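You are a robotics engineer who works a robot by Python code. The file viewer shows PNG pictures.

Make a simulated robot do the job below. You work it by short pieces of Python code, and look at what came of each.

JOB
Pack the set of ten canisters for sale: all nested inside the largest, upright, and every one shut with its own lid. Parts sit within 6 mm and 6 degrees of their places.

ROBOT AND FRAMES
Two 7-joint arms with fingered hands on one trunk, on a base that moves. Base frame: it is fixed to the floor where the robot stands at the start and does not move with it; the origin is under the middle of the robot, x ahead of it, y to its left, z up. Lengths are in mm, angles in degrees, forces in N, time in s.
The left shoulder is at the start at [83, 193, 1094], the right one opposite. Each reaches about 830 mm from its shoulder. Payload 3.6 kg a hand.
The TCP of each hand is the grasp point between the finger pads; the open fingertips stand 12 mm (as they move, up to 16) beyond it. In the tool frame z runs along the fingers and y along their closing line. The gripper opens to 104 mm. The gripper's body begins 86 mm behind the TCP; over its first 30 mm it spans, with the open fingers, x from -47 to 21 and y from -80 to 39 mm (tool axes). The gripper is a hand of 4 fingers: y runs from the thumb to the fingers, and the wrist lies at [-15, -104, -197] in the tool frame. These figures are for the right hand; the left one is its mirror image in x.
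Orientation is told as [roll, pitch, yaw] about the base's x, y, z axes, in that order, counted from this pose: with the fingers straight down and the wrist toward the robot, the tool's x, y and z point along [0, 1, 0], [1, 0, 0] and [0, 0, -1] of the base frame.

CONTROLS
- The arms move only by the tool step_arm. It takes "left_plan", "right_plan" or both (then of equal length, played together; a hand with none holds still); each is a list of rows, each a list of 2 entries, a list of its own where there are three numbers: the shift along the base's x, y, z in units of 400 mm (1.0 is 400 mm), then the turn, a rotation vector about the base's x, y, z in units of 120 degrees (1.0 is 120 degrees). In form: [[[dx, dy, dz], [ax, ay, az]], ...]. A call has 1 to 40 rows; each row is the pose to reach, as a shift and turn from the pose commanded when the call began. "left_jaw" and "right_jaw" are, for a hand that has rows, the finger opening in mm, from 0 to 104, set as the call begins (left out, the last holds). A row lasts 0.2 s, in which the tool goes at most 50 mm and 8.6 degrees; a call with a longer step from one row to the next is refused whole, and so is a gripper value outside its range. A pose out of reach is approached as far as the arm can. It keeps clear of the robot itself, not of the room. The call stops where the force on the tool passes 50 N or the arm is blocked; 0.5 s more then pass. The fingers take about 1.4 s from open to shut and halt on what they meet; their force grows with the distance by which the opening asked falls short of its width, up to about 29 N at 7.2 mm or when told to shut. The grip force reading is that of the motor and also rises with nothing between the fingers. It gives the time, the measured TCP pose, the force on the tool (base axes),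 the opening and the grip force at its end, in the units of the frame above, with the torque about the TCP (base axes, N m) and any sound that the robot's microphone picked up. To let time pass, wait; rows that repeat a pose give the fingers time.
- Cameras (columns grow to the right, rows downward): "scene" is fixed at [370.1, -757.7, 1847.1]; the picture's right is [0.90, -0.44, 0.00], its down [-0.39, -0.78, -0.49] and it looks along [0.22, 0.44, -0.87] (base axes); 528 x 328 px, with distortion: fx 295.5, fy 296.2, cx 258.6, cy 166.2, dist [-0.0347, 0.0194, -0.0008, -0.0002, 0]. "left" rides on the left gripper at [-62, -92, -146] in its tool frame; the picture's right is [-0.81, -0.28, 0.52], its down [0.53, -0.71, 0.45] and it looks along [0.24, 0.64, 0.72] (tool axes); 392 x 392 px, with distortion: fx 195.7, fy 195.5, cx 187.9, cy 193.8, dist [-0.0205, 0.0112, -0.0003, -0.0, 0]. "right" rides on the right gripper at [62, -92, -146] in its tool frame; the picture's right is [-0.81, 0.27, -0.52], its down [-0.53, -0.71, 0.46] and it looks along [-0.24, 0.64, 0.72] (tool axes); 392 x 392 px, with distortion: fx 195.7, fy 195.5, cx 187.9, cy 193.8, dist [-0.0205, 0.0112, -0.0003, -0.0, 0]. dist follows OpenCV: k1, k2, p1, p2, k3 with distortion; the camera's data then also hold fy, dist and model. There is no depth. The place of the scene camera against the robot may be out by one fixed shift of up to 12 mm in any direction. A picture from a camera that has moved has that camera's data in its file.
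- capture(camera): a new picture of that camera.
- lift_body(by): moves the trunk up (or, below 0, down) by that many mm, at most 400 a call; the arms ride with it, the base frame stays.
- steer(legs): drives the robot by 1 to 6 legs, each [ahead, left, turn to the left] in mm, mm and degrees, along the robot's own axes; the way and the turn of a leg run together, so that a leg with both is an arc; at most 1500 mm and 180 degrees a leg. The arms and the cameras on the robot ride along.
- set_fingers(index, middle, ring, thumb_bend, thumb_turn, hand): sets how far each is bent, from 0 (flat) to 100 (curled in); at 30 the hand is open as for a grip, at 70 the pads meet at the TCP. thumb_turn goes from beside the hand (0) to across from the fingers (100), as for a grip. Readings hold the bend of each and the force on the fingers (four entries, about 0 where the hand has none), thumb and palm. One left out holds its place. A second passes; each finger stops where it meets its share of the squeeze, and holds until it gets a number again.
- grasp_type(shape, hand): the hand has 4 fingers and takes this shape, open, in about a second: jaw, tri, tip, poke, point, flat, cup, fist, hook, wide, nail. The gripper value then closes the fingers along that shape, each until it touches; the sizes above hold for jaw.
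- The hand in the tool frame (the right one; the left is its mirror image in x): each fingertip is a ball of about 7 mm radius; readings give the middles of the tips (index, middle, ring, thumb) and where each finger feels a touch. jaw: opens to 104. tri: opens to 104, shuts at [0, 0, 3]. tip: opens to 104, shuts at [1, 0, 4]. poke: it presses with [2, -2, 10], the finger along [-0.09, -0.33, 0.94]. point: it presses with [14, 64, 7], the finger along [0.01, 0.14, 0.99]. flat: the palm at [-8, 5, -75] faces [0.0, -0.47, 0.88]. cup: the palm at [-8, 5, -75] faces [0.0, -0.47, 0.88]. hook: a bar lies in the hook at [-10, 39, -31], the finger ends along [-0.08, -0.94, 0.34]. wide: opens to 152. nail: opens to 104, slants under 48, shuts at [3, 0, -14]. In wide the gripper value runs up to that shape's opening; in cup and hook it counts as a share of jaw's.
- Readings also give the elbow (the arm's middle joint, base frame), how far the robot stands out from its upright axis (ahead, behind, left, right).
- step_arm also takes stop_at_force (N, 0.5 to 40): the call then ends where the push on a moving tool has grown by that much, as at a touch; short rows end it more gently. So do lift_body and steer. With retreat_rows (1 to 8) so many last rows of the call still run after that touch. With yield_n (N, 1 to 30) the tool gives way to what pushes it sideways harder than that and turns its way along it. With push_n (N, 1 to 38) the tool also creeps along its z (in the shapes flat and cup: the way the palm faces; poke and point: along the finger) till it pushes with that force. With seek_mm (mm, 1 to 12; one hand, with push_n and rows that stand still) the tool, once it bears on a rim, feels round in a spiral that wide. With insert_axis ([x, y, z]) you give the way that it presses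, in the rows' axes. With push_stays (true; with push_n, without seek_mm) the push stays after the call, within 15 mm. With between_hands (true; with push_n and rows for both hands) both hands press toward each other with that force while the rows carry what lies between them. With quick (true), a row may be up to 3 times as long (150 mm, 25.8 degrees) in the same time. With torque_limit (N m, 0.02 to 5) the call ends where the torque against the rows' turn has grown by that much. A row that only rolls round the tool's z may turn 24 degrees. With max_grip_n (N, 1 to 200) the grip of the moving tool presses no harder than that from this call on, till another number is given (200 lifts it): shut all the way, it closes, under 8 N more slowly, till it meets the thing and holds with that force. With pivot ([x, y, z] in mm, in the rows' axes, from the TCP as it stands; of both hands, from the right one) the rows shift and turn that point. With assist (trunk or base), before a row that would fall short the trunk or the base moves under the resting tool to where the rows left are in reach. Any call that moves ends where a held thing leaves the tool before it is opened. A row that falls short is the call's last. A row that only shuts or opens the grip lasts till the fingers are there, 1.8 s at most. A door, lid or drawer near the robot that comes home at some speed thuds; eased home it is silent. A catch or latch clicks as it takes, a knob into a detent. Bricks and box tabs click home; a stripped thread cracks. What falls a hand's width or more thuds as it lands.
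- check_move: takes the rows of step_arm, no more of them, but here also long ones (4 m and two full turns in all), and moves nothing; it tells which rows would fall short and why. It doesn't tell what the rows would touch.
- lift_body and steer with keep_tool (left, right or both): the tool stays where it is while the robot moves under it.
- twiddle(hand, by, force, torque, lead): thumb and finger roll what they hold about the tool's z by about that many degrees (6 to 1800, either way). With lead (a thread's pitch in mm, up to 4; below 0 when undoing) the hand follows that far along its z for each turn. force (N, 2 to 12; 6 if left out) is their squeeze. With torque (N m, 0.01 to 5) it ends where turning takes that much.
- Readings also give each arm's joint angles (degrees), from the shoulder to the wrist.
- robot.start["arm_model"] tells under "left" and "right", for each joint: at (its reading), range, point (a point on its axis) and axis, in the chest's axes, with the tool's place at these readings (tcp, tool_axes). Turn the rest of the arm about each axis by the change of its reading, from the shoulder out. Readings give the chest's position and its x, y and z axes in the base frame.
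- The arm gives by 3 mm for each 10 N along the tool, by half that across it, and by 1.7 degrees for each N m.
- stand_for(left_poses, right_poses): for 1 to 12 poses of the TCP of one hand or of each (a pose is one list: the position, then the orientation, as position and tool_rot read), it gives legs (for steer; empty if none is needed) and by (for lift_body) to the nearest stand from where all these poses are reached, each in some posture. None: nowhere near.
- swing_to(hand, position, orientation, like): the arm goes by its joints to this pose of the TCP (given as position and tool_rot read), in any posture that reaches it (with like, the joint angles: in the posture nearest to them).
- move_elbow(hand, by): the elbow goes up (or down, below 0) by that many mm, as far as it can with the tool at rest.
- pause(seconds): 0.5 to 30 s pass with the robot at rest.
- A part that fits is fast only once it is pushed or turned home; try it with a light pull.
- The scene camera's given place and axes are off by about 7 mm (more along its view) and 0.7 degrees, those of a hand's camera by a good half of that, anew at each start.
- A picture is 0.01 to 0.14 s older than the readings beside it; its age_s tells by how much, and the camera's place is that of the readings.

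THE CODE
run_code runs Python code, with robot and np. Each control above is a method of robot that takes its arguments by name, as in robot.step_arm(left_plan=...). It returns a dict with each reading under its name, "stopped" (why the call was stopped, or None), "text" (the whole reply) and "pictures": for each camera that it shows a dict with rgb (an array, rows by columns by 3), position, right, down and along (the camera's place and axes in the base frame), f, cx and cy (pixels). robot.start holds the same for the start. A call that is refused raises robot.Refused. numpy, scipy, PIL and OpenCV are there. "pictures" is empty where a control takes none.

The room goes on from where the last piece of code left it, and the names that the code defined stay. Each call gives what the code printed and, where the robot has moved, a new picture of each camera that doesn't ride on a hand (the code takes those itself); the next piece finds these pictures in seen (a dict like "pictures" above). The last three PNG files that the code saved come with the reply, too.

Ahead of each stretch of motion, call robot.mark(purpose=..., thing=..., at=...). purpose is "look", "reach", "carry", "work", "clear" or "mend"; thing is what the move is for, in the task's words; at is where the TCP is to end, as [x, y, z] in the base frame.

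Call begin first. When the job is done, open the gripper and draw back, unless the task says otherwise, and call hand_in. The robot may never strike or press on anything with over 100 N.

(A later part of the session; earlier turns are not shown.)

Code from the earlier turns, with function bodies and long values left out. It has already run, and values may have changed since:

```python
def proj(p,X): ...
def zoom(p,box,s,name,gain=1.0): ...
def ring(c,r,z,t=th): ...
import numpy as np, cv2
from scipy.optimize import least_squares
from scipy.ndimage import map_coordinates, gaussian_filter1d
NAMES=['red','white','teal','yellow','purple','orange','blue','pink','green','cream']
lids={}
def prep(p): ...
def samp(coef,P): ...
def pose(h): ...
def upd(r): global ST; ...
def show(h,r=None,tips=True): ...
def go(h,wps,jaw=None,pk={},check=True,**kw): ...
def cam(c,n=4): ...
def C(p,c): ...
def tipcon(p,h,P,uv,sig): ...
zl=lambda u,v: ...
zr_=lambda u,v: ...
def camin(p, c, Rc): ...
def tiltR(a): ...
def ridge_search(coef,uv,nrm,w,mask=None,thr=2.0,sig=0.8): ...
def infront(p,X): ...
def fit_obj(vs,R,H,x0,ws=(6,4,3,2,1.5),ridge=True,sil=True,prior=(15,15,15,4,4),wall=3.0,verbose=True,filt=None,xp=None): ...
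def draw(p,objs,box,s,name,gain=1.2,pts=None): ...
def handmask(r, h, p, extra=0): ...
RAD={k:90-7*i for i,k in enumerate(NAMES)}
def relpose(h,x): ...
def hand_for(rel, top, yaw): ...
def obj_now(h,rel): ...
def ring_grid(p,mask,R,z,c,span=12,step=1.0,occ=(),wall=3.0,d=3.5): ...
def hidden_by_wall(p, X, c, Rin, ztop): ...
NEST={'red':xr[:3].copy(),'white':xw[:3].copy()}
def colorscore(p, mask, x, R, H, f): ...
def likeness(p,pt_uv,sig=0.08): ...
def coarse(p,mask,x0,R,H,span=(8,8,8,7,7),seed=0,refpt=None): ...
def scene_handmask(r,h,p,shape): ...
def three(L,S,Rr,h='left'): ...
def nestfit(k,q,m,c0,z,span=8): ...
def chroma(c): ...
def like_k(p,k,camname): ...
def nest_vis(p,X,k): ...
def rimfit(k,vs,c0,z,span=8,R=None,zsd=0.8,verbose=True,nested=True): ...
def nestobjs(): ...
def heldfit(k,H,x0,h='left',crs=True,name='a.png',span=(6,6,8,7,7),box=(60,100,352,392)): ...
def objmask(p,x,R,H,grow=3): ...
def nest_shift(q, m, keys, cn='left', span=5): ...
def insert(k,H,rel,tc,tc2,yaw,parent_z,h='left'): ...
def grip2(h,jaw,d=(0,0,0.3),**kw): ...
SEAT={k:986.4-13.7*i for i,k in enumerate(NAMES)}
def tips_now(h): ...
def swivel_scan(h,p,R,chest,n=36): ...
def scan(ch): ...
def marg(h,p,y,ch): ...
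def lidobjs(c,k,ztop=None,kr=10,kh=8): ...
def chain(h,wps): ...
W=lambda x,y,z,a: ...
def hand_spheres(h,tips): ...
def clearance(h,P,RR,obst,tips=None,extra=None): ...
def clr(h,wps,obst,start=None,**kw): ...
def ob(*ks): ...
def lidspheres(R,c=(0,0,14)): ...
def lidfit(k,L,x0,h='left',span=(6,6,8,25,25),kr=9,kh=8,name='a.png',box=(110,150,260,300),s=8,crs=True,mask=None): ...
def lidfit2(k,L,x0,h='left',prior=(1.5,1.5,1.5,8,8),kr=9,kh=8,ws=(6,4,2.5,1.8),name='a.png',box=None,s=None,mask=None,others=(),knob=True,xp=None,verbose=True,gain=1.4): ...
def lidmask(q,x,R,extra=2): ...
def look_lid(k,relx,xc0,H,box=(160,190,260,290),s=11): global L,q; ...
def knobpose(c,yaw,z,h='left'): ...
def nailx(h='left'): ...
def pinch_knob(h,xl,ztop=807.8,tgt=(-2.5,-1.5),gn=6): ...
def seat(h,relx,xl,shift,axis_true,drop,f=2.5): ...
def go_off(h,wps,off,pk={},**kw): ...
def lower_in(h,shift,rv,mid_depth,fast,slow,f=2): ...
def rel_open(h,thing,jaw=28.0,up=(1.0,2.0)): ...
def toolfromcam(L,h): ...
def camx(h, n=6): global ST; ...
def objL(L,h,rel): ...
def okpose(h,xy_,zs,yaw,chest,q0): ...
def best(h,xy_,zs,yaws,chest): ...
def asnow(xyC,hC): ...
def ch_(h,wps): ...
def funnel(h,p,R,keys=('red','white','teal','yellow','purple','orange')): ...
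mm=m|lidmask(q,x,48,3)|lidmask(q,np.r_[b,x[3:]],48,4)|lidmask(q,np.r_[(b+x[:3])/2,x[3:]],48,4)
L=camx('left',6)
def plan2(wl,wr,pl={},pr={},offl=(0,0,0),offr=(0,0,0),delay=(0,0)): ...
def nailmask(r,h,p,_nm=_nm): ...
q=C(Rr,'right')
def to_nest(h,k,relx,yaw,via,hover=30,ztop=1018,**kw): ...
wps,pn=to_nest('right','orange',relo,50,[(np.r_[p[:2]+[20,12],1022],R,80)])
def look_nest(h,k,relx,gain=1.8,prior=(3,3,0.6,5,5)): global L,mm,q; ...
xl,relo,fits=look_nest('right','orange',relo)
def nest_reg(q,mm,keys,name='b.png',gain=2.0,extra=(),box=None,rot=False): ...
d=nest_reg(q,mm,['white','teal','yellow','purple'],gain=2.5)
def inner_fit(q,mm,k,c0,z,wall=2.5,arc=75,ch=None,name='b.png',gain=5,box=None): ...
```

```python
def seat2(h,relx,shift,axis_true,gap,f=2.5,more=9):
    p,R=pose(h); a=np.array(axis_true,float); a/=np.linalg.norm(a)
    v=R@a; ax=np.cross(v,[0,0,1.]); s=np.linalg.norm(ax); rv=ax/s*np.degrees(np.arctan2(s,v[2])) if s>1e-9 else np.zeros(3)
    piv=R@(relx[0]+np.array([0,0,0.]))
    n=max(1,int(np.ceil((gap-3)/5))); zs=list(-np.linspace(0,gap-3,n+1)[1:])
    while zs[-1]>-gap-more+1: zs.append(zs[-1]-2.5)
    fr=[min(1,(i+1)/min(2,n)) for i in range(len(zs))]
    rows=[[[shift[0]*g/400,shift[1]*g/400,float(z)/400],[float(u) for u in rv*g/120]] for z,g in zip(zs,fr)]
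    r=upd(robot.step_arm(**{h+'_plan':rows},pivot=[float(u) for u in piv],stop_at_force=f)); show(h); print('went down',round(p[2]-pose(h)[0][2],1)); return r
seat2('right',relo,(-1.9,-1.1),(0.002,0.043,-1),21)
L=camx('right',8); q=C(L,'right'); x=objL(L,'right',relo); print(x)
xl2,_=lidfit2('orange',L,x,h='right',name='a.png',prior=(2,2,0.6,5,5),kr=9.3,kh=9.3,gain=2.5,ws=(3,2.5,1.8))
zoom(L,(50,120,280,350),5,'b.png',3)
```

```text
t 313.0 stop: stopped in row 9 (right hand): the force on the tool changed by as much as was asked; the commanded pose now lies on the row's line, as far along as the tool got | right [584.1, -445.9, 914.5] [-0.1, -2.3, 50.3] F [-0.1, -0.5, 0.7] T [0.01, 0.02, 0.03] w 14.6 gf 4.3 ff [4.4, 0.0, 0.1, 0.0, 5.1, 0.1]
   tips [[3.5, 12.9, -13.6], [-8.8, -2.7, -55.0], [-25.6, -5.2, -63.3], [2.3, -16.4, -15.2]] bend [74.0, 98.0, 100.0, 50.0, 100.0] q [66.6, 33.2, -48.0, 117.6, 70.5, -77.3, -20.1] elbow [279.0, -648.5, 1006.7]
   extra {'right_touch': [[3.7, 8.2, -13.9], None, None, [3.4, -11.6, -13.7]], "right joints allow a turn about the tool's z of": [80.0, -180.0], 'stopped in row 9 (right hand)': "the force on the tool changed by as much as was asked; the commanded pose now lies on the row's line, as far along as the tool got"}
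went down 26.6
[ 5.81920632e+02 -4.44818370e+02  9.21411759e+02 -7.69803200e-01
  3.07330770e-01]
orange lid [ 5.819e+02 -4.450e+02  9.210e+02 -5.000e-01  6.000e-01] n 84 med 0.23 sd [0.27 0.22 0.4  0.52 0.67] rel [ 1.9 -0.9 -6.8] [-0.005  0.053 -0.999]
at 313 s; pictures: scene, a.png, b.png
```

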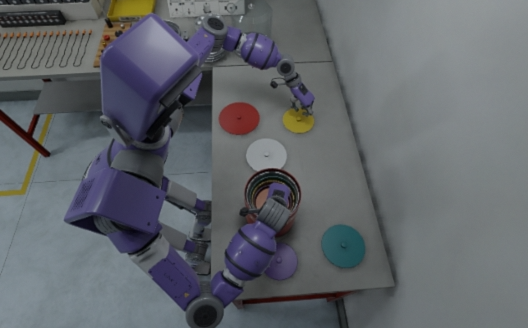

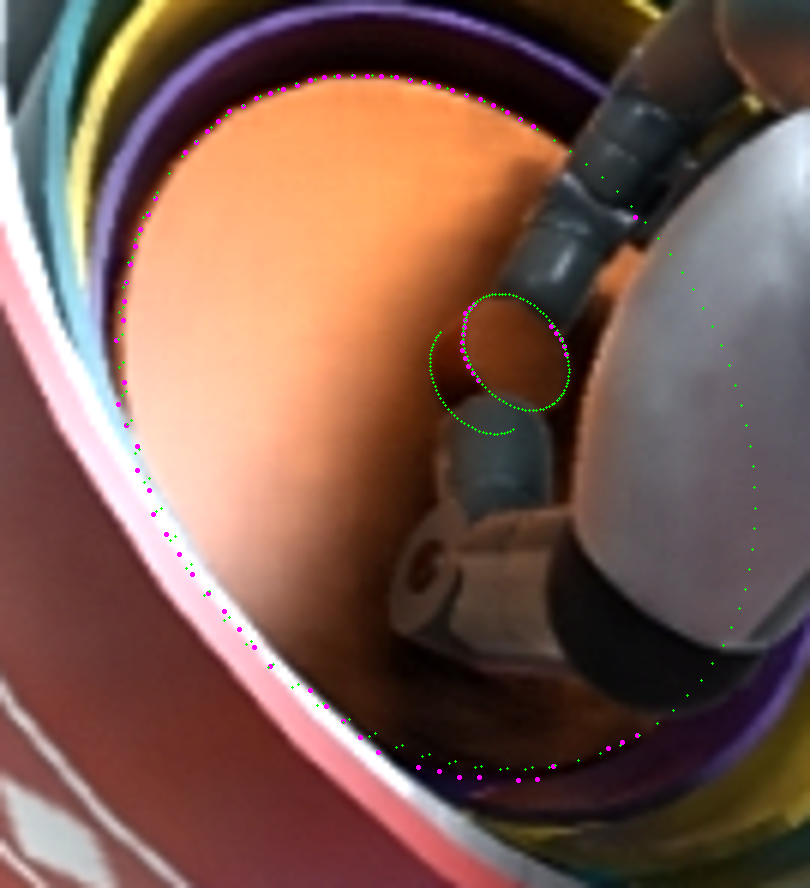

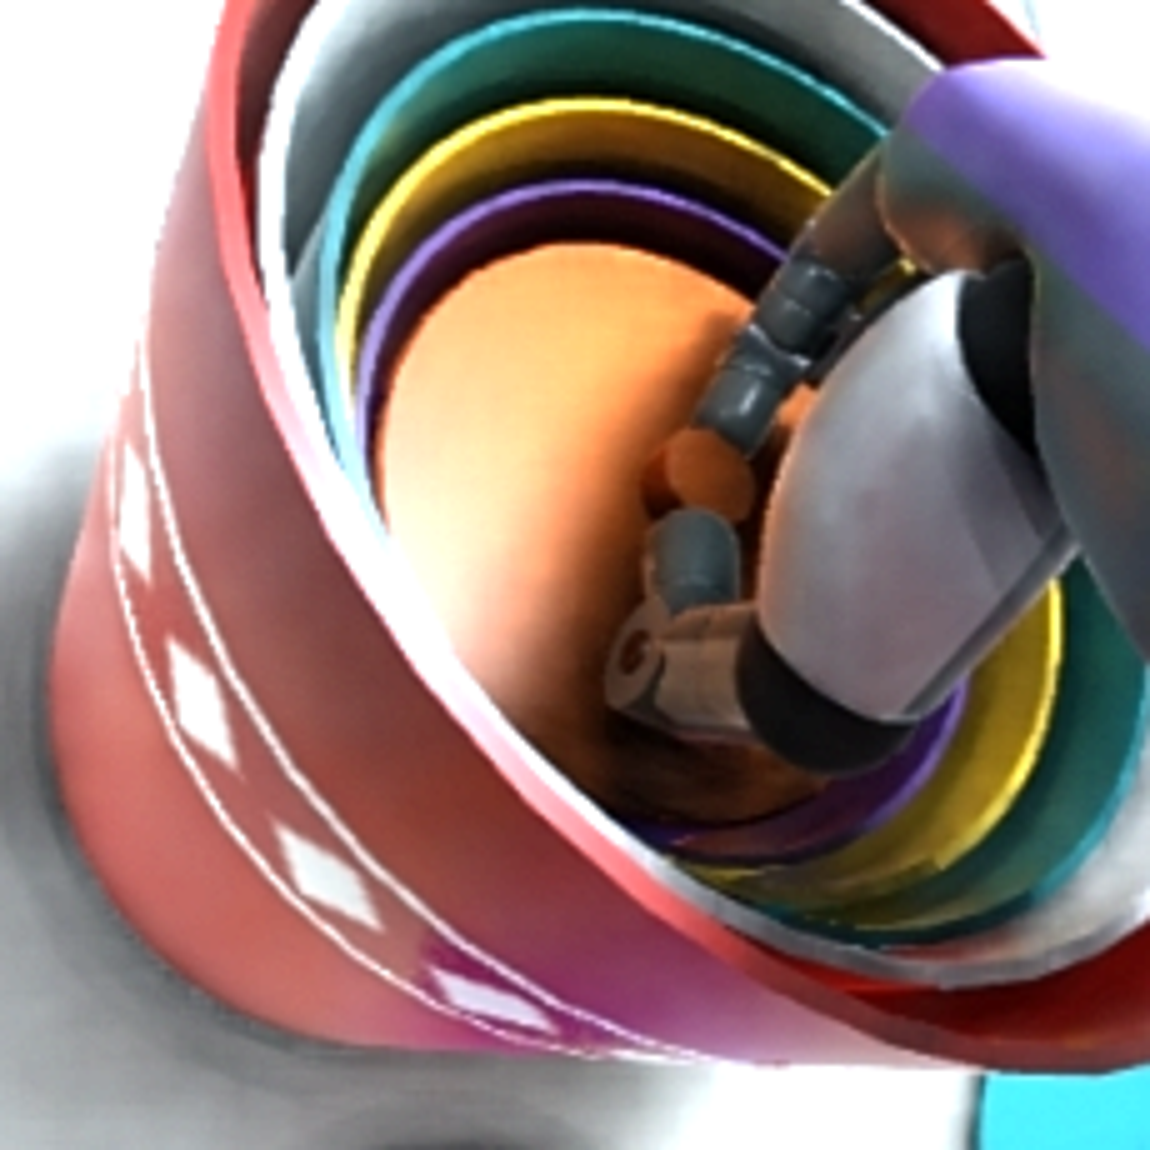

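```python
def press_pull(h,k,n=16,gn=8,pull=2.2,shift=(0,0)):
    p,R=pose(h)
    robot.mark(purpose='work',thing='press the %s lid home and try it with a light pull'%k,at=(p-[0,0,1]).round().tolist())
    r=upd(robot.step_arm(**{h+'_plan':[[[0,0,0],[0,0,0]]]*5,h+'_jaw':0.0},push_n=n,insert_axis=[0,0,-1],max_grip_n=gn)); show(h)
    if 'snap' not in str(r.get('heard')): print('NO SNAP'); return False
    up=0.62*r[h+'_force'][2]+pull
    r=upd(robot.step_arm(**{h+'_plan':[[[0,0,up*0.5/400],[0,0,0]],[[0,0,up*0.85/400],[0,0,0]],[[shift[0]/400,shift[1]/400,up/400],[0,0,0]]]})); show(h); return True
press_pull('right','orange')
```

```text
t 314.2 stop: None | right [582.9, -446.0, 910.9] [-0.4, -2.3, 50.2] F [-1.8, -0.8, 15.4] T [-0.06, 0.09, -0.01] w 14.6 gf 7.9 ff [12.6, 0.2, 0.0, 0.0, 19.2, 0.1]
   tips [[3.5, 12.9, -13.6], [-8.7, -2.2, -58.5], [-24.9, -4.3, -64.8], [2.3, -14.6, -15.5]] bend [74.0, 100.0, 100.0, 50.0, 100.0] q [66.2, 33.2, -48.1, 117.4, 70.1, -76.9, -20.4] elbow [277.1, -649.6, 1002.0]
   extra {'left_mean force': [0.11, -0.1, 0.05], 'right_mean force': [-1.16, -1.71, 11.46], 'right_touch': [[4.1, 9.4, -11.7], None, None, [0.5, -13.6, -11.4]], "right joints allow a turn about the tool's z of": [90.0, -180.0], 'heard': 'snap'}
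t 315.3 stop: None | right [585.6, -445.5, 914.4] [-0.1, -2.1, 50.4] F [0.2, -0.3, -3.5] T [-0.04, 0.04, -0.01] w 13.7 gf 8.1 ff [4.4, 0.1, 0.0, 0.0, 4.4, 0.1]
   tips [[3.5, 12.9, -13.6], [-8.7, -2.2, -58.5], [-24.9, -4.3, -64.8], [1.7, -16.8, -13.2]] bend [74.0, 100.0, 100.0, 50.0, 100.0] q [66.7, 33.2, -47.9, 117.7, 70.5, -77.5, -20.0] elbow [279.4, -649.5, 1004.3]
   extra {'right_touch': [[3.8, 7.6, -14.0], None, None, [2.1, -10.6, -14.6]], "right joints allow a turn about the tool's z of": [80.0, -180.0]}
at 315 s; pictures: scene
```

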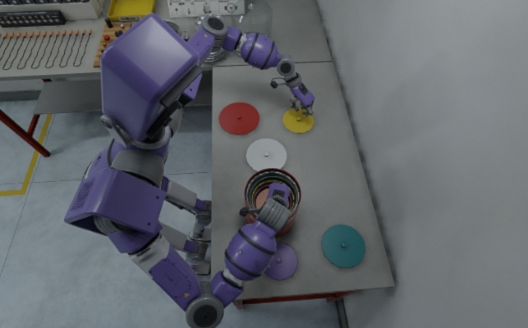

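```python
rel_open('right','orange lid',jaw=20.0,up=(-0.5,1.0))
L=camx('right',8); q=C(L,'right'); m=nailmask(L['state'],'right',q)
d=nest_reg(q,m,['white','teal','yellow','purple'],gain=2.5,name='c.png')
p,R=pose('right'); pk_,Rk=knobpose(lids['purple'],25,850,'right')
wps=[(np.r_[p[:2],1022],R,25),(np.r_[pk_[:2]+[-3,-6],1015],Rk,55),(pk_,Rk)]
clr('right',wps[1:],ob('red'),start=(np.r_[p[:2],1012],R),extra=nailx('right'))
robot.mark(purpose='reach',thing='purple lid',at=[round(pk_[0]),round(pk_[1]),801])
r=go('right',wps,jaw=25,pk=dict(vmax=42,ramp=(0.25,0.5,0.75),endramp=(0.25,0.5,0.8)))
Rr=camx('right'); q=C(Rr,'right')
x,rr=lidfit2('purple',Rr,np.r_[lids['purple'][:2],807.8,0,0],h='right',name='a.png',prior=(6,6,0.5,0.01,0.01),kr=9.3,kh=9.3,gain=1.6,ws=(8,6,4,2.5,1.8))
```

```text
t 316.8 stop: None | right [583.5, -445.4, 917.5] [-0.1, -2.1, 50.4] F [0.5, 0.0, -0.2] T [0.01, -0.02, 0.0] w 20.6 gf 0.0 ff [0.0, 0.0, 0.0, 0.0, 0.0, 0.0]
   tips [[3.1, 17.1, -14.3], [-9.1, -4.3, -48.7], [-24.0, -7.4, -56.0], [2.1, -18.0, -15.0]] bend [72.0, 94.0, 95.0, 50.0, 100.0] q [66.9, 33.2, -47.8, 117.8, 70.7, -77.7, -19.8] elbow [276.4, -649.3, 1006.0]
   extra {"right joints allow a turn about the tool's z of": [80.0, -180.0]}
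nest seen at [-1.34 -0.59  2.38] med 0.25 {'white': (56, 0.3), 'teal': (39, -0.09), 'yellow': (57, -0.11), 'purple': (45, -0.29)}
clearance {'red': (33.0, 0, [2.0, -18.0, -15.0])}
t 319.8 stop: None | right [533.5, -605.9, 848.8] [0.1, -0.1, 24.7] F [-0.1, -0.6, 0.2] T [-0.03, -0.05, -0.01] w 25.3 gf 0.0 ff [0.0, 0.0, 0.0, 0.1, 0.1, 0.1]
   tips [[2.0, 20.2, -13.9], [-9.7, -4.1, -46.6], [-24.0, -7.4, -56.0], [2.0, -20.1, -14.9]] bend [71.0, 93.0, 95.0, 50.0, 100.0] q [49.2, 51.9, -34.2, 112.7, 68.6, -63.6, -20.6] elbow [156.4, -668.2, 1015.1]
   extra {"right joints allow a turn about the tool's z of": [100.0, -170.0]}
purple lid [ 534.3 -604.6  807.9   -0.     0. ] n 122 med 0.22 sd [0.19 0.15 0.33 0.01 0.01] rel [ 0.6  0.9 41.2] [ 0.002  0.002 -1.   ]
at 320 s; pictures: scene, c.png, a.png
```

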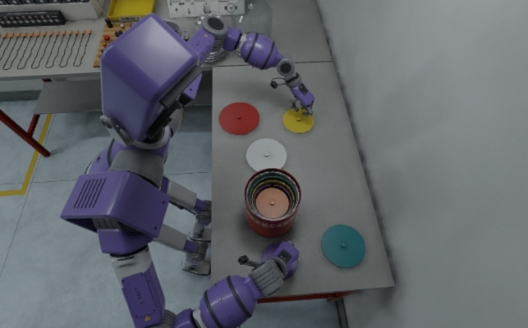

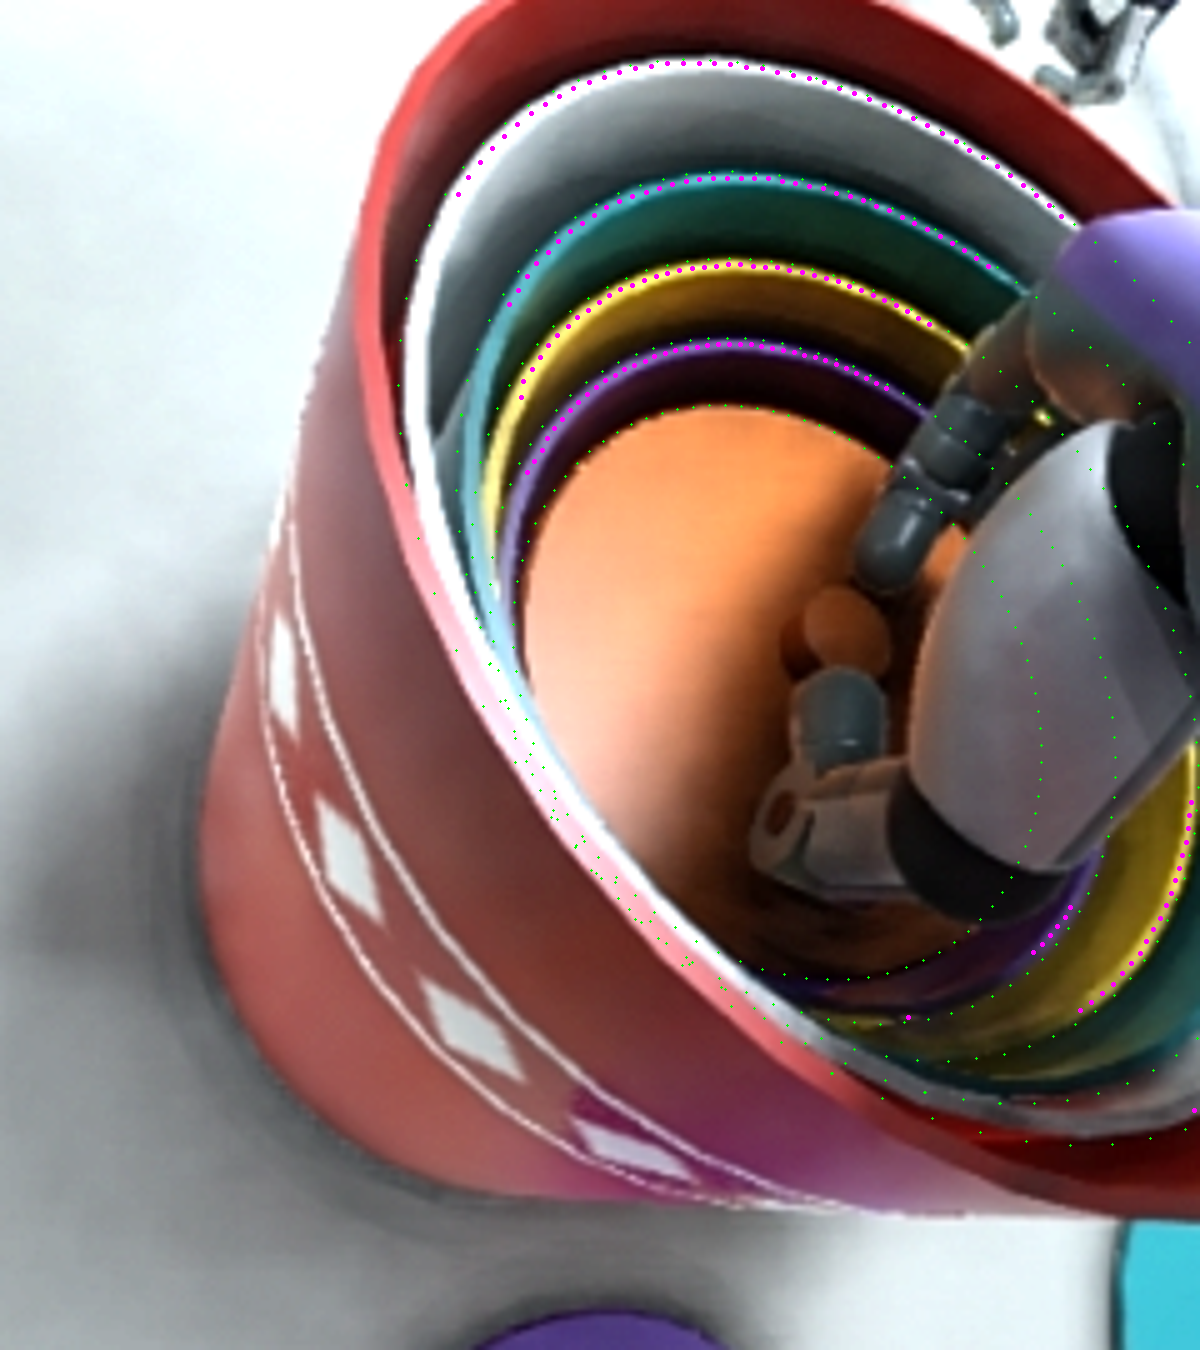

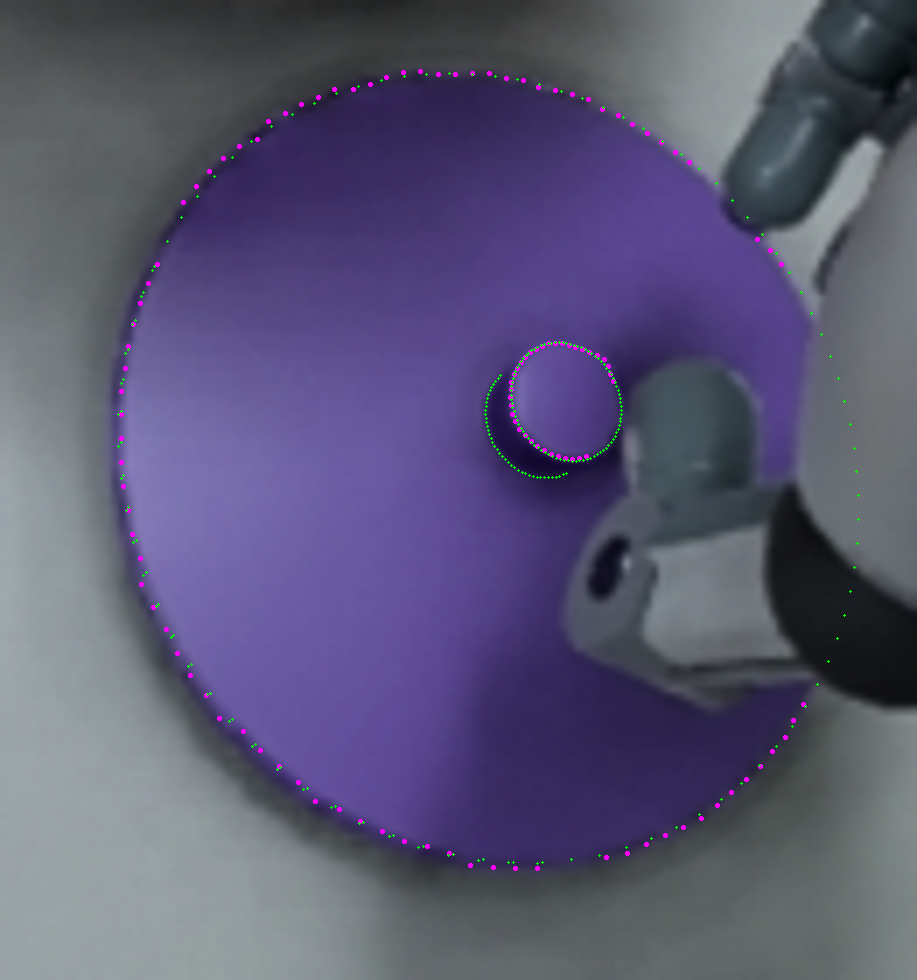

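```python
pinch_knob('right',x,gn=7,tgt=(-2.7,-1.0))
Rr=camx('right'); q=C(Rr,'right')
xl,relo=lidfit2('purple',Rr,np.r_[x[:3],0,0],h='right',name='a.png',prior=(3,3,1,3,3),kr=9.3,kh=9.3,gain=1.8); relpick=relo
p,R=pose('right'); relo=(relpick[0]+[0,0,0.5],np.array([0.003,0.03,-1])/np.linalg.norm([0.003,0.03,1]))
wps,pn=to_nest('right','purple',relo,50,[(np.r_[p[:2]+[-4,-12],1030],R,45)])
```

```text
t 321.1 stop: None | right [536.8, -607.1, 808.5] [0.1, -0.1, 24.7] F [-0.3, -0.3, -0.2] T [0.01, -0.03, -0.01] w 25.3 gf 0.0 ff [0.0, 0.0, 0.1, 0.1, 0.0, 0.0]
   tips [[2.0, 20.2, -13.9], [-9.7, -4.1, -46.6], [-24.0, -7.4, -56.0], [2.0, -20.1, -14.9]] bend [71.0, 93.0, 95.0, 50.0, 100.0] q [46.9, 49.2, -36.1, 107.5, 66.5, -59.5, -24.6] elbow [159.7, -658.3, 1003.6]
   extra {"right joints allow a turn about the tool's z of": [160.0, -170.0]}
t 322.5 stop: stopped in row 4 (right hand): the force on the tool changed by as much as was asked; the commanded pose now lies on the row's line, as far along as the tool got | right [537.8, -607.4, 801.4] [0.1, -0.2, 24.6] F [-0.5, -0.7, 1.9] T [0.03, -0.01, 0.0] w 24.3 gf 0.1 ff [1.9, 0.0, 0.0, 0.1, 0.0, 0.1]
   extra {'right_touch': [[5.3, 15.1, -7.1], None, None, None], "right joints allow a turn about the tool's z of": [160.0, -170.0], 'stopped in row 4 (right hand)': "the force on the tool changed by as much as was asked; the commanded pose now lies on the row's line, as far along as the tool got"}
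t 323.6 stop: None | right [537.5, -607.3, 800.4] [0.1, -0.1, 24.7] F [-0.6, -0.2, 0.6] T [0.0, 0.0, 0.01] w 15.0 gf 6.4 ff [3.3, 0.0, 0.0, 0.0, 3.4, 0.1]
   tips [[2.7, 11.2, -14.9], [-9.0, -3.4, -47.5], [-24.0, -7.4, -56.0], [1.7, -17.6, -14.9]] bend [74.0, 93.0, 95.0, 50.0, 100.0] q [46.5, 48.8, -36.4, 106.4, 66.4, -58.7, -25.6] elbow [161.9, -657.9, 998.4]
   extra {'left_mean force': [0.02, 0.16, 0.2], 'right_mean force': [0.27, -0.06, 2.2], 'right_touch': [[5.9, 10.0, -11.2], None, None, [4.4, -13.0, -14.6]], "right joints allow a turn about the tool's z of": [160.0, -170.0]}
purple lid [ 5.316e+02 -6.051e+02  8.093e+02  6.000e-01  3.000e-01] n 96 med 0.22 sd [0.23 0.16 0.35 0.49 0.55] rel [ 4.3 -4.  -7.5] [-0.01   0.002 -1.   ]
clearance {'red': (21.9, 1, [41.0, 40.0, -4.0])}
every row is in reach
[(38, 1021), (30, 1020), (22, 1019), (15, 1018), (8, 1015), (3, 1009), (0, 1001), (0, 993), (0, 985), (0, 978), (0, 970), (0, 962), (0, 957), (0, 955)]
{'red': (27.6, [8.0, 52.0, -38.0]), 'white': (20.5, [8.0, 52.0, -38.0]), 'teal': (13.2, [8.0, 52.0, -38.0]), 'yellow': (12.5, [6.0, 46.0, -27.0])}
at 324 s; pictures: scene, a.png
```

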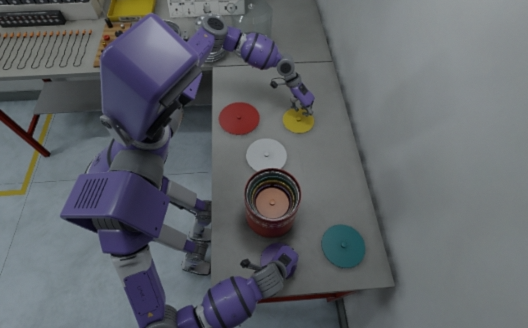

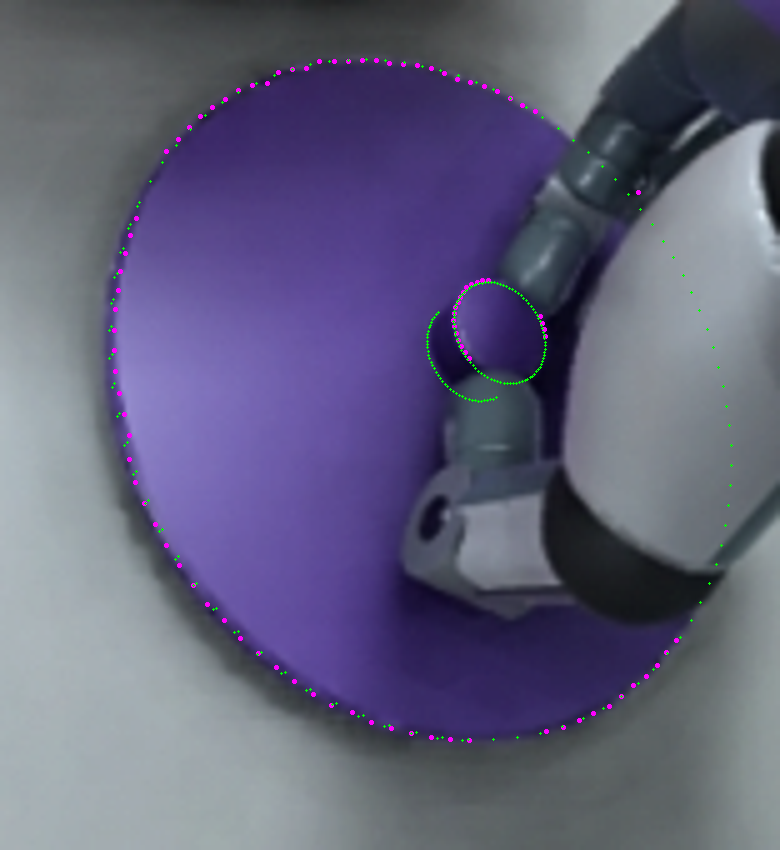

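```python
robot.mark(purpose='carry',thing='purple lid onto the purple canister in the nest',at=(pn-[0,0,27]).round().tolist())
r=upd(robot.step_arm(right_plan=[[[0,0,z/400],[0,0,0]] for z in (6,13,20)])); show('right')
Rr=camx('right'); q=C(Rr,'right')
xl,relo=lidfit2('purple',Rr,objL(Rr,'right',relo),h='right',name='a.png',prior=(3,3,1,5,5),kr=9.3,kh=9.3,gain=1.8)
```

```text
t 324.7 stop: None | right [537.4, -608.5, 821.5] [0.1, -0.1, 24.7] F [-0.8, 0.6, -0.3] T [-0.02, 0.0, 0.0] w 13.2 gf 3.8 ff [3.1, 0.0, 0.0, 0.0, 3.3, 0.0]
   tips [[2.8, 10.9, -13.7], [-7.3, -3.6, -54.5], [-25.0, -5.9, -61.9], [1.5, -16.5, -15.3]] bend [74.0, 98.0, 99.0, 50.0, 100.0] q [47.8, 49.9, -35.5, 108.9, 67.1, -60.8, -23.5] elbow [158.6, -660.4, 1008.4]
   extra {'right_touch': [[4.4, 6.2, -13.8], None, None, [3.3, -12.1, -15.0]], "right joints allow a turn about the tool's z of": [150.0, -170.0]}
purple lid [ 532.2 -604.9  828.1   -1.9    1.2] n 98 med 0.21 sd [0.23 0.15 0.38 0.49 0.47] rel [ 4.5 -3.6 -6.5] [ 0.023  0.035 -0.999]
at 325 s; pictures: scene, a.png
```

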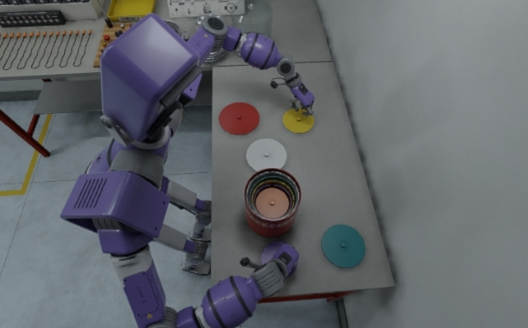

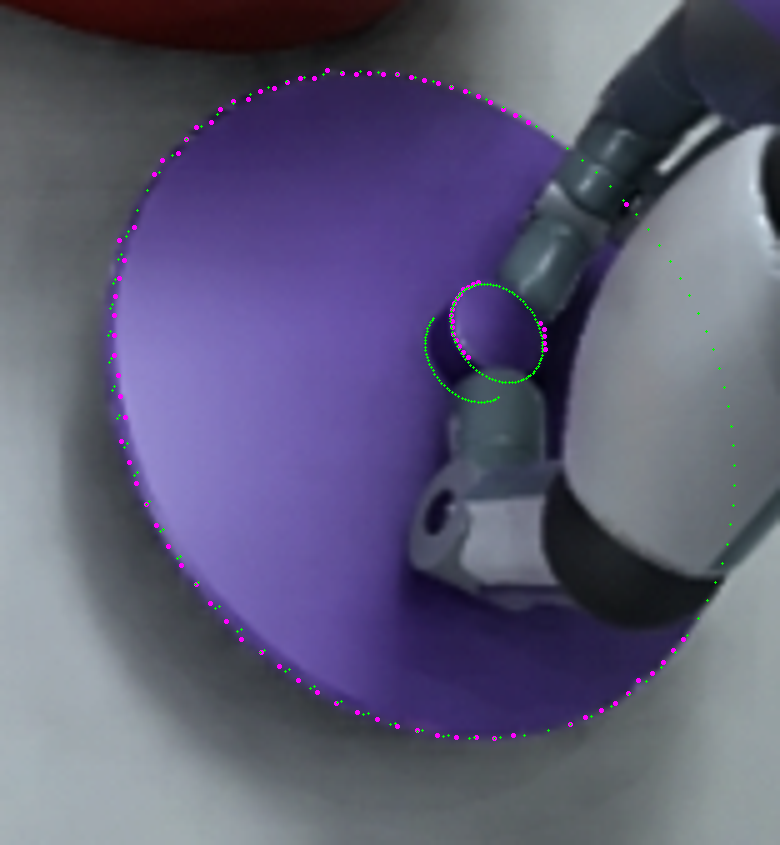

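```python
p,R=pose('right'); relo=(relo[0]+[0,0,-0.3],relo[1])
pn,Rn=hand_for(relo,[NEST['purple'][0],NEST['purple'][1],SEAT['purple']+28],50)
wps=[(np.r_[p[:2]+[-4,-12],1032],R,42),(np.r_[pn[:2],1018],Rn,22),(pn,Rn)]
clr('right',wps[:-1],ob('red'),extra=np.r_[nailx('right'),lidspheres(62,(4,-3,-3))])
r=go('right',wps,pk=dict(vmax=36,ramp=(0.25,0.5,0.75),endramp=(0.2,0.35,0.5,0.7)))
def look_nest2(h,k,relx,gain=2.2,box=None):
    global L,q,mm
    L=camx(h,8); q=C(L,h)
    xl,r2=lidfit2(k,L,objL(L,h,relx),h=h,name='a.png',prior=(3,3,0.6,5,5),kr=9.3,kh=9.3,gain=gain,ws=(4,3,2.5,1.8))
    mm=nailmask(L['state'],h,q)|lidmask(q,xl,RAD[k],2); i=NAMES.index(k); c0=np.r_[NEST[k][:2],SEAT[k]]
    if i>1:
        d=nest_reg(q,mm,NAMES[1:i],gain=gain,box=box or ((20,90,290,370) if h=='right' else (100,110,370,390))); print('offset by outer rims',(xl[:3]-c0-d).round(1))
    c=inner_fit(q,mm,k,NEST[k][:2],SEAT[k]+0.8,arc=45,name='c.png',gain=gain*2); print('offset by inner edge',(xl[:2]-c).round(1),'by NEST',(xl[:3]-c0).round(1))
    return xl,r2
xl,relo=look_nest2('right','purple',relo)
```

```text
clearance {'red': (21.4, 0, [45.0, 38.0, -3.0])}
t 328.1 stop: None | right [587.3, -444.6, 951.2] [1.2, -1.8, 49.8] F [0.3, 0.0, -0.5] T [-0.01, 0.0, 0.0] w 12.4 gf 3.2 ff [3.5, 0.1, 0.0, 0.1, 3.5, 0.1]
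   tips [[4.4, 11.4, -14.0], [-8.2, -4.4, -54.5], [-24.8, -5.6, -61.1], [2.2, -16.8, -14.2]] bend [74.0, 98.0, 99.0, 50.0, 100.0] q [71.2, 31.6, -46.2, 117.8, 74.1, -81.9, -16.0] elbow [295.0, -653.9, 1016.0]
   extra {'right_touch': [[5.4, 5.8, -12.5], None, None, [4.0, -11.5, -15.3]], "right joints allow a turn about the tool's z of": [80.0, -180.0]}
purple lid [ 582.6 -443.7  957.4    1.    -1.1] n 101 med 0.17 sd [0.19 0.14 0.36 0.43 0.65] rel [ 4.8 -2.1 -6.2] [ 0.025  0.006 -1.   ]
nest seen at [-0.98 -0.66  2.56] med 0.12 {'white': (70, 0.11), 'teal': (41, -0.1), 'yellow': (29, -0.31)}
offset by outer rims [ 1.8  2.3 23.3]
purple inner edge centre [ 580.3 -447.3] z 932.4 n 61 med 0.58
offset by inner edge [2.3 3.6] by NEST [ 0.9  1.7 25.8]
at 328 s; pictures: scene, a.png, b.png, c.png
```

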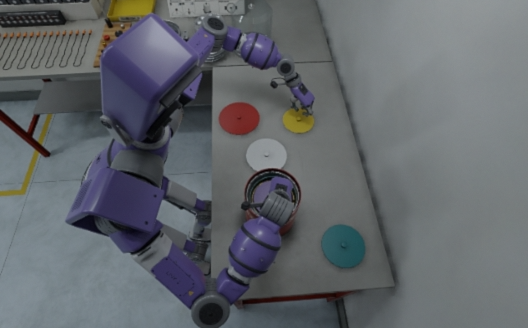

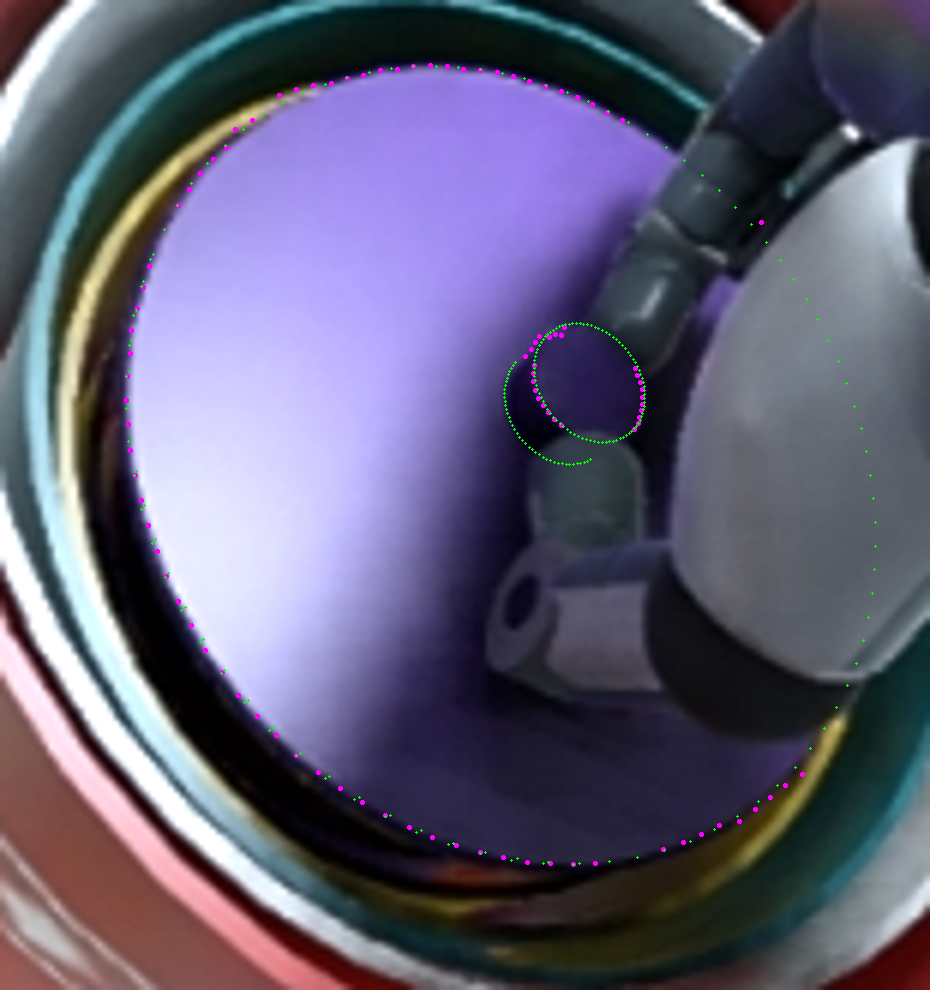

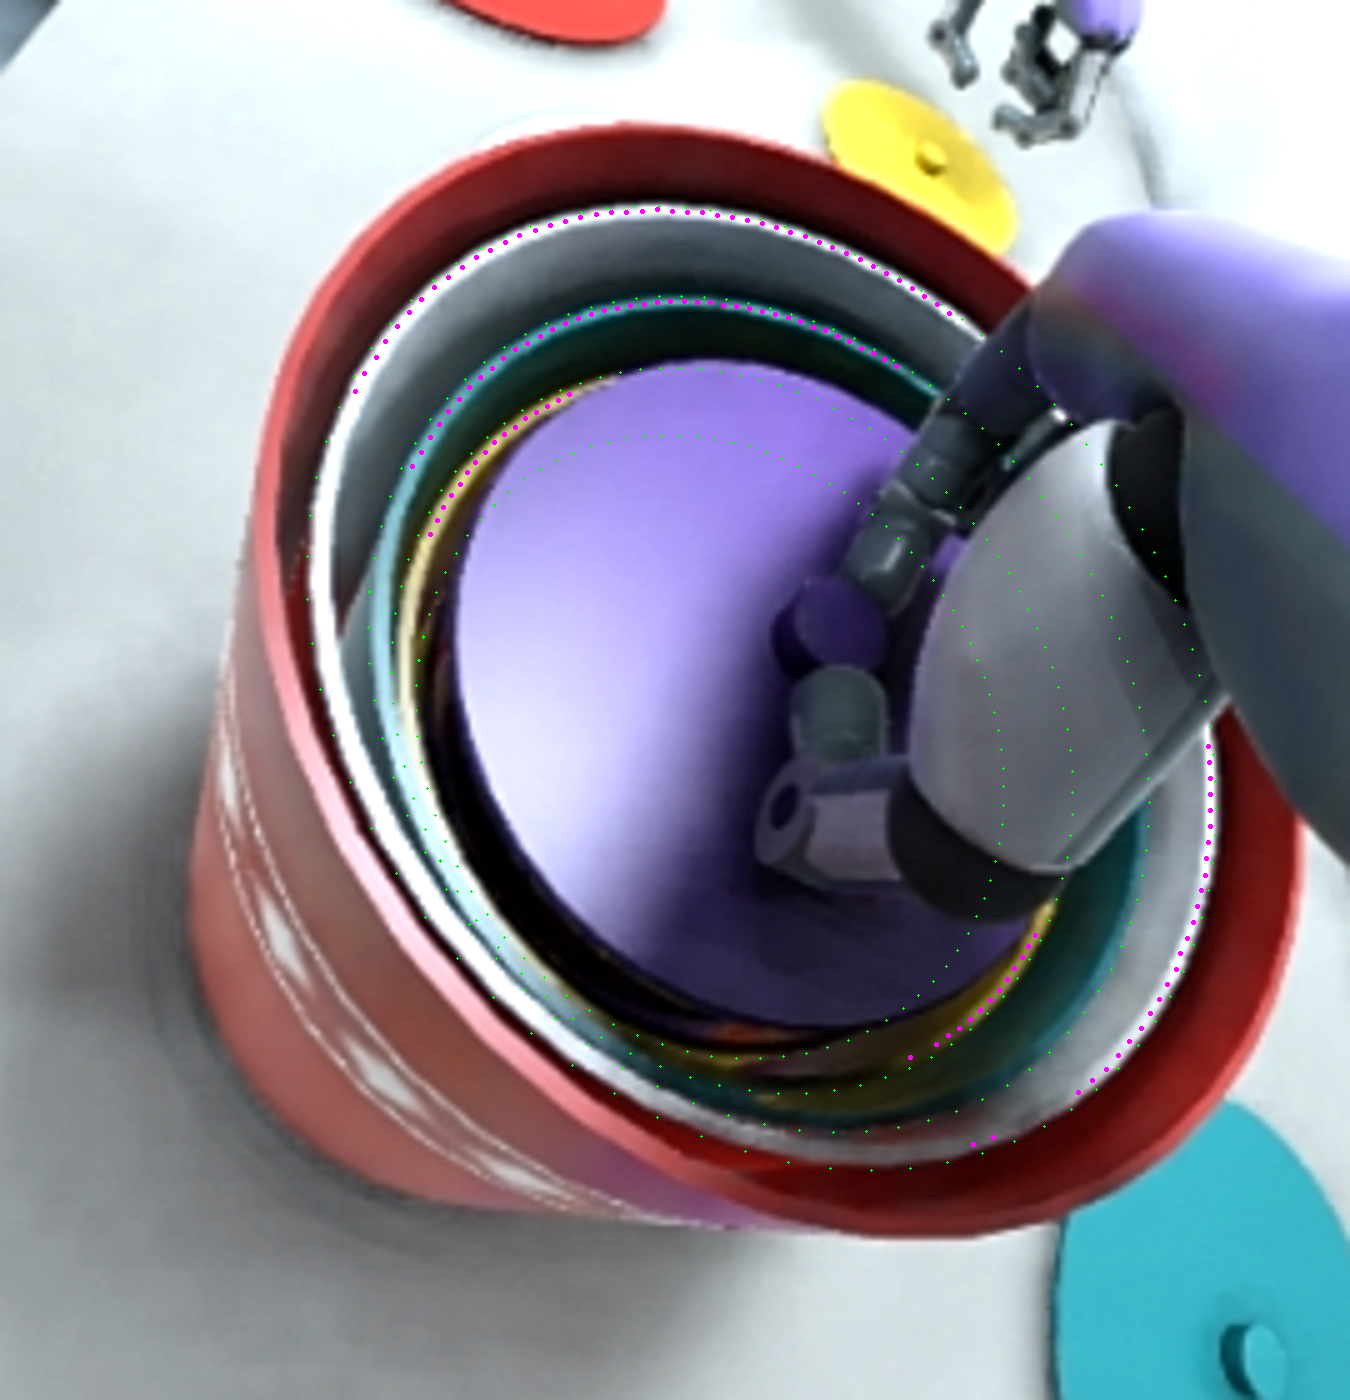

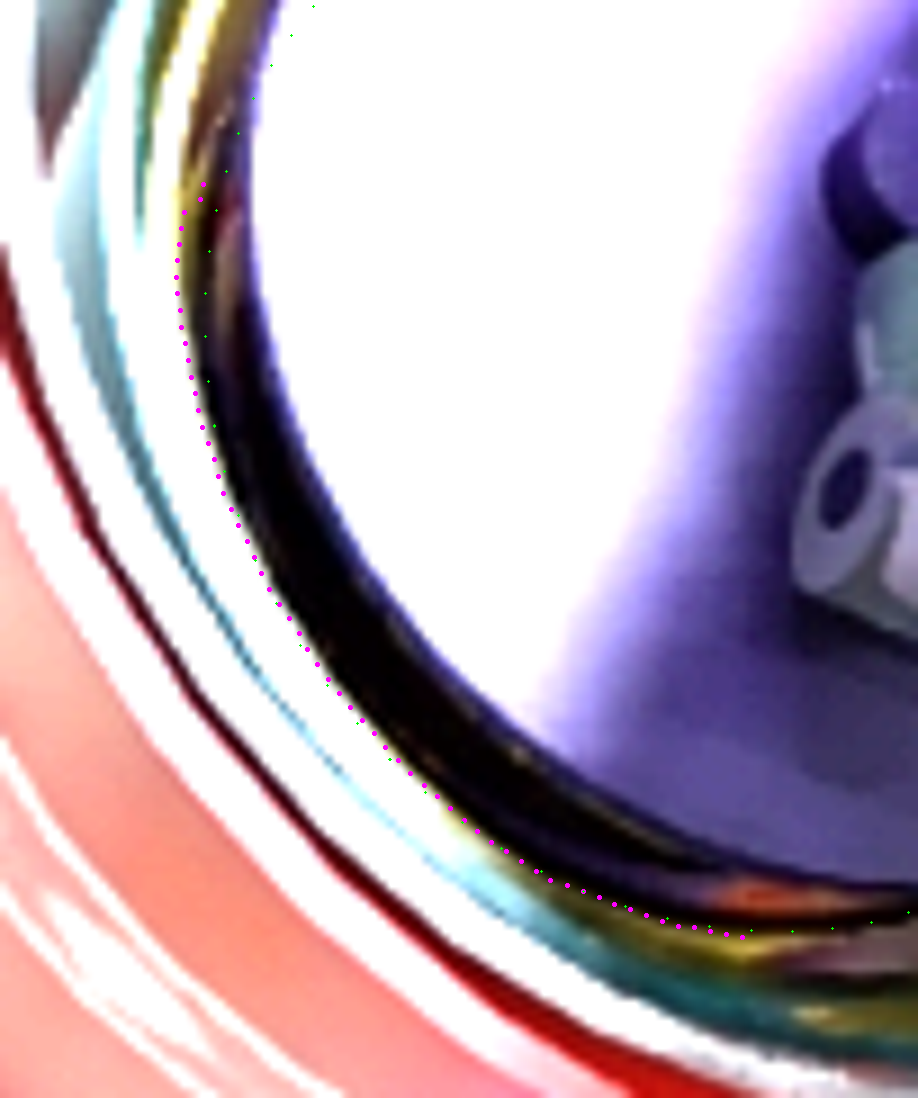

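```python
seat2('right',relo,(-0.8,-1.6),(0.032,0.018,-1),17.5)
L=camx('right',8); q=C(L,'right'); x=objL(L,'right',relo); print(x, 'over rim',x[2]-SEAT['purple'])
zoom(L,(40,110,290,360),5,'b.png',3)
```

```text
t 330.3 stop: stopped in row 8 (right hand): the force on the tool changed by as much as was asked; the commanded pose now lies on the row's line, as far along as the tool got | right [586.4, -446.6, 928.1] [1.4, -1.2, 49.8] F [0.4, 0.1, 0.0] T [-0.01, 0.02, 0.01] w 12.2 gf 3.8 ff [4.2, 0.0, 0.1, 0.1, 4.4, 0.0]
   tips [[4.4, 11.4, -14.0], [-8.2, -4.4, -54.5], [-25.3, -5.9, -62.9], [1.3, -16.9, -15.6]] bend [74.0, 98.0, 100.0, 50.0, 100.0] q [69.1, 31.9, -47.4, 116.6, 72.4, -80.3, -18.0] elbow [287.5, -650.0, 1008.0]
   extra {'right_touch': [[5.0, 6.2, -14.1], None, None, [3.3, -12.4, -14.9]], "right joints allow a turn about the tool's z of": [80.0, -170.0], 'stopped in row 8 (right hand)': "the force on the tool changed by as much as was asked; the commanded pose now lies on the row's line, as far along as the tool got"}
went down 23.1
[ 5.81772539e+02 -4.44929171e+02  9.35222063e+02  6.54627443e-01
 -5.72320891e-01] over rim 3.6220626141578123
at 330 s; pictures: scene, b.png
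```

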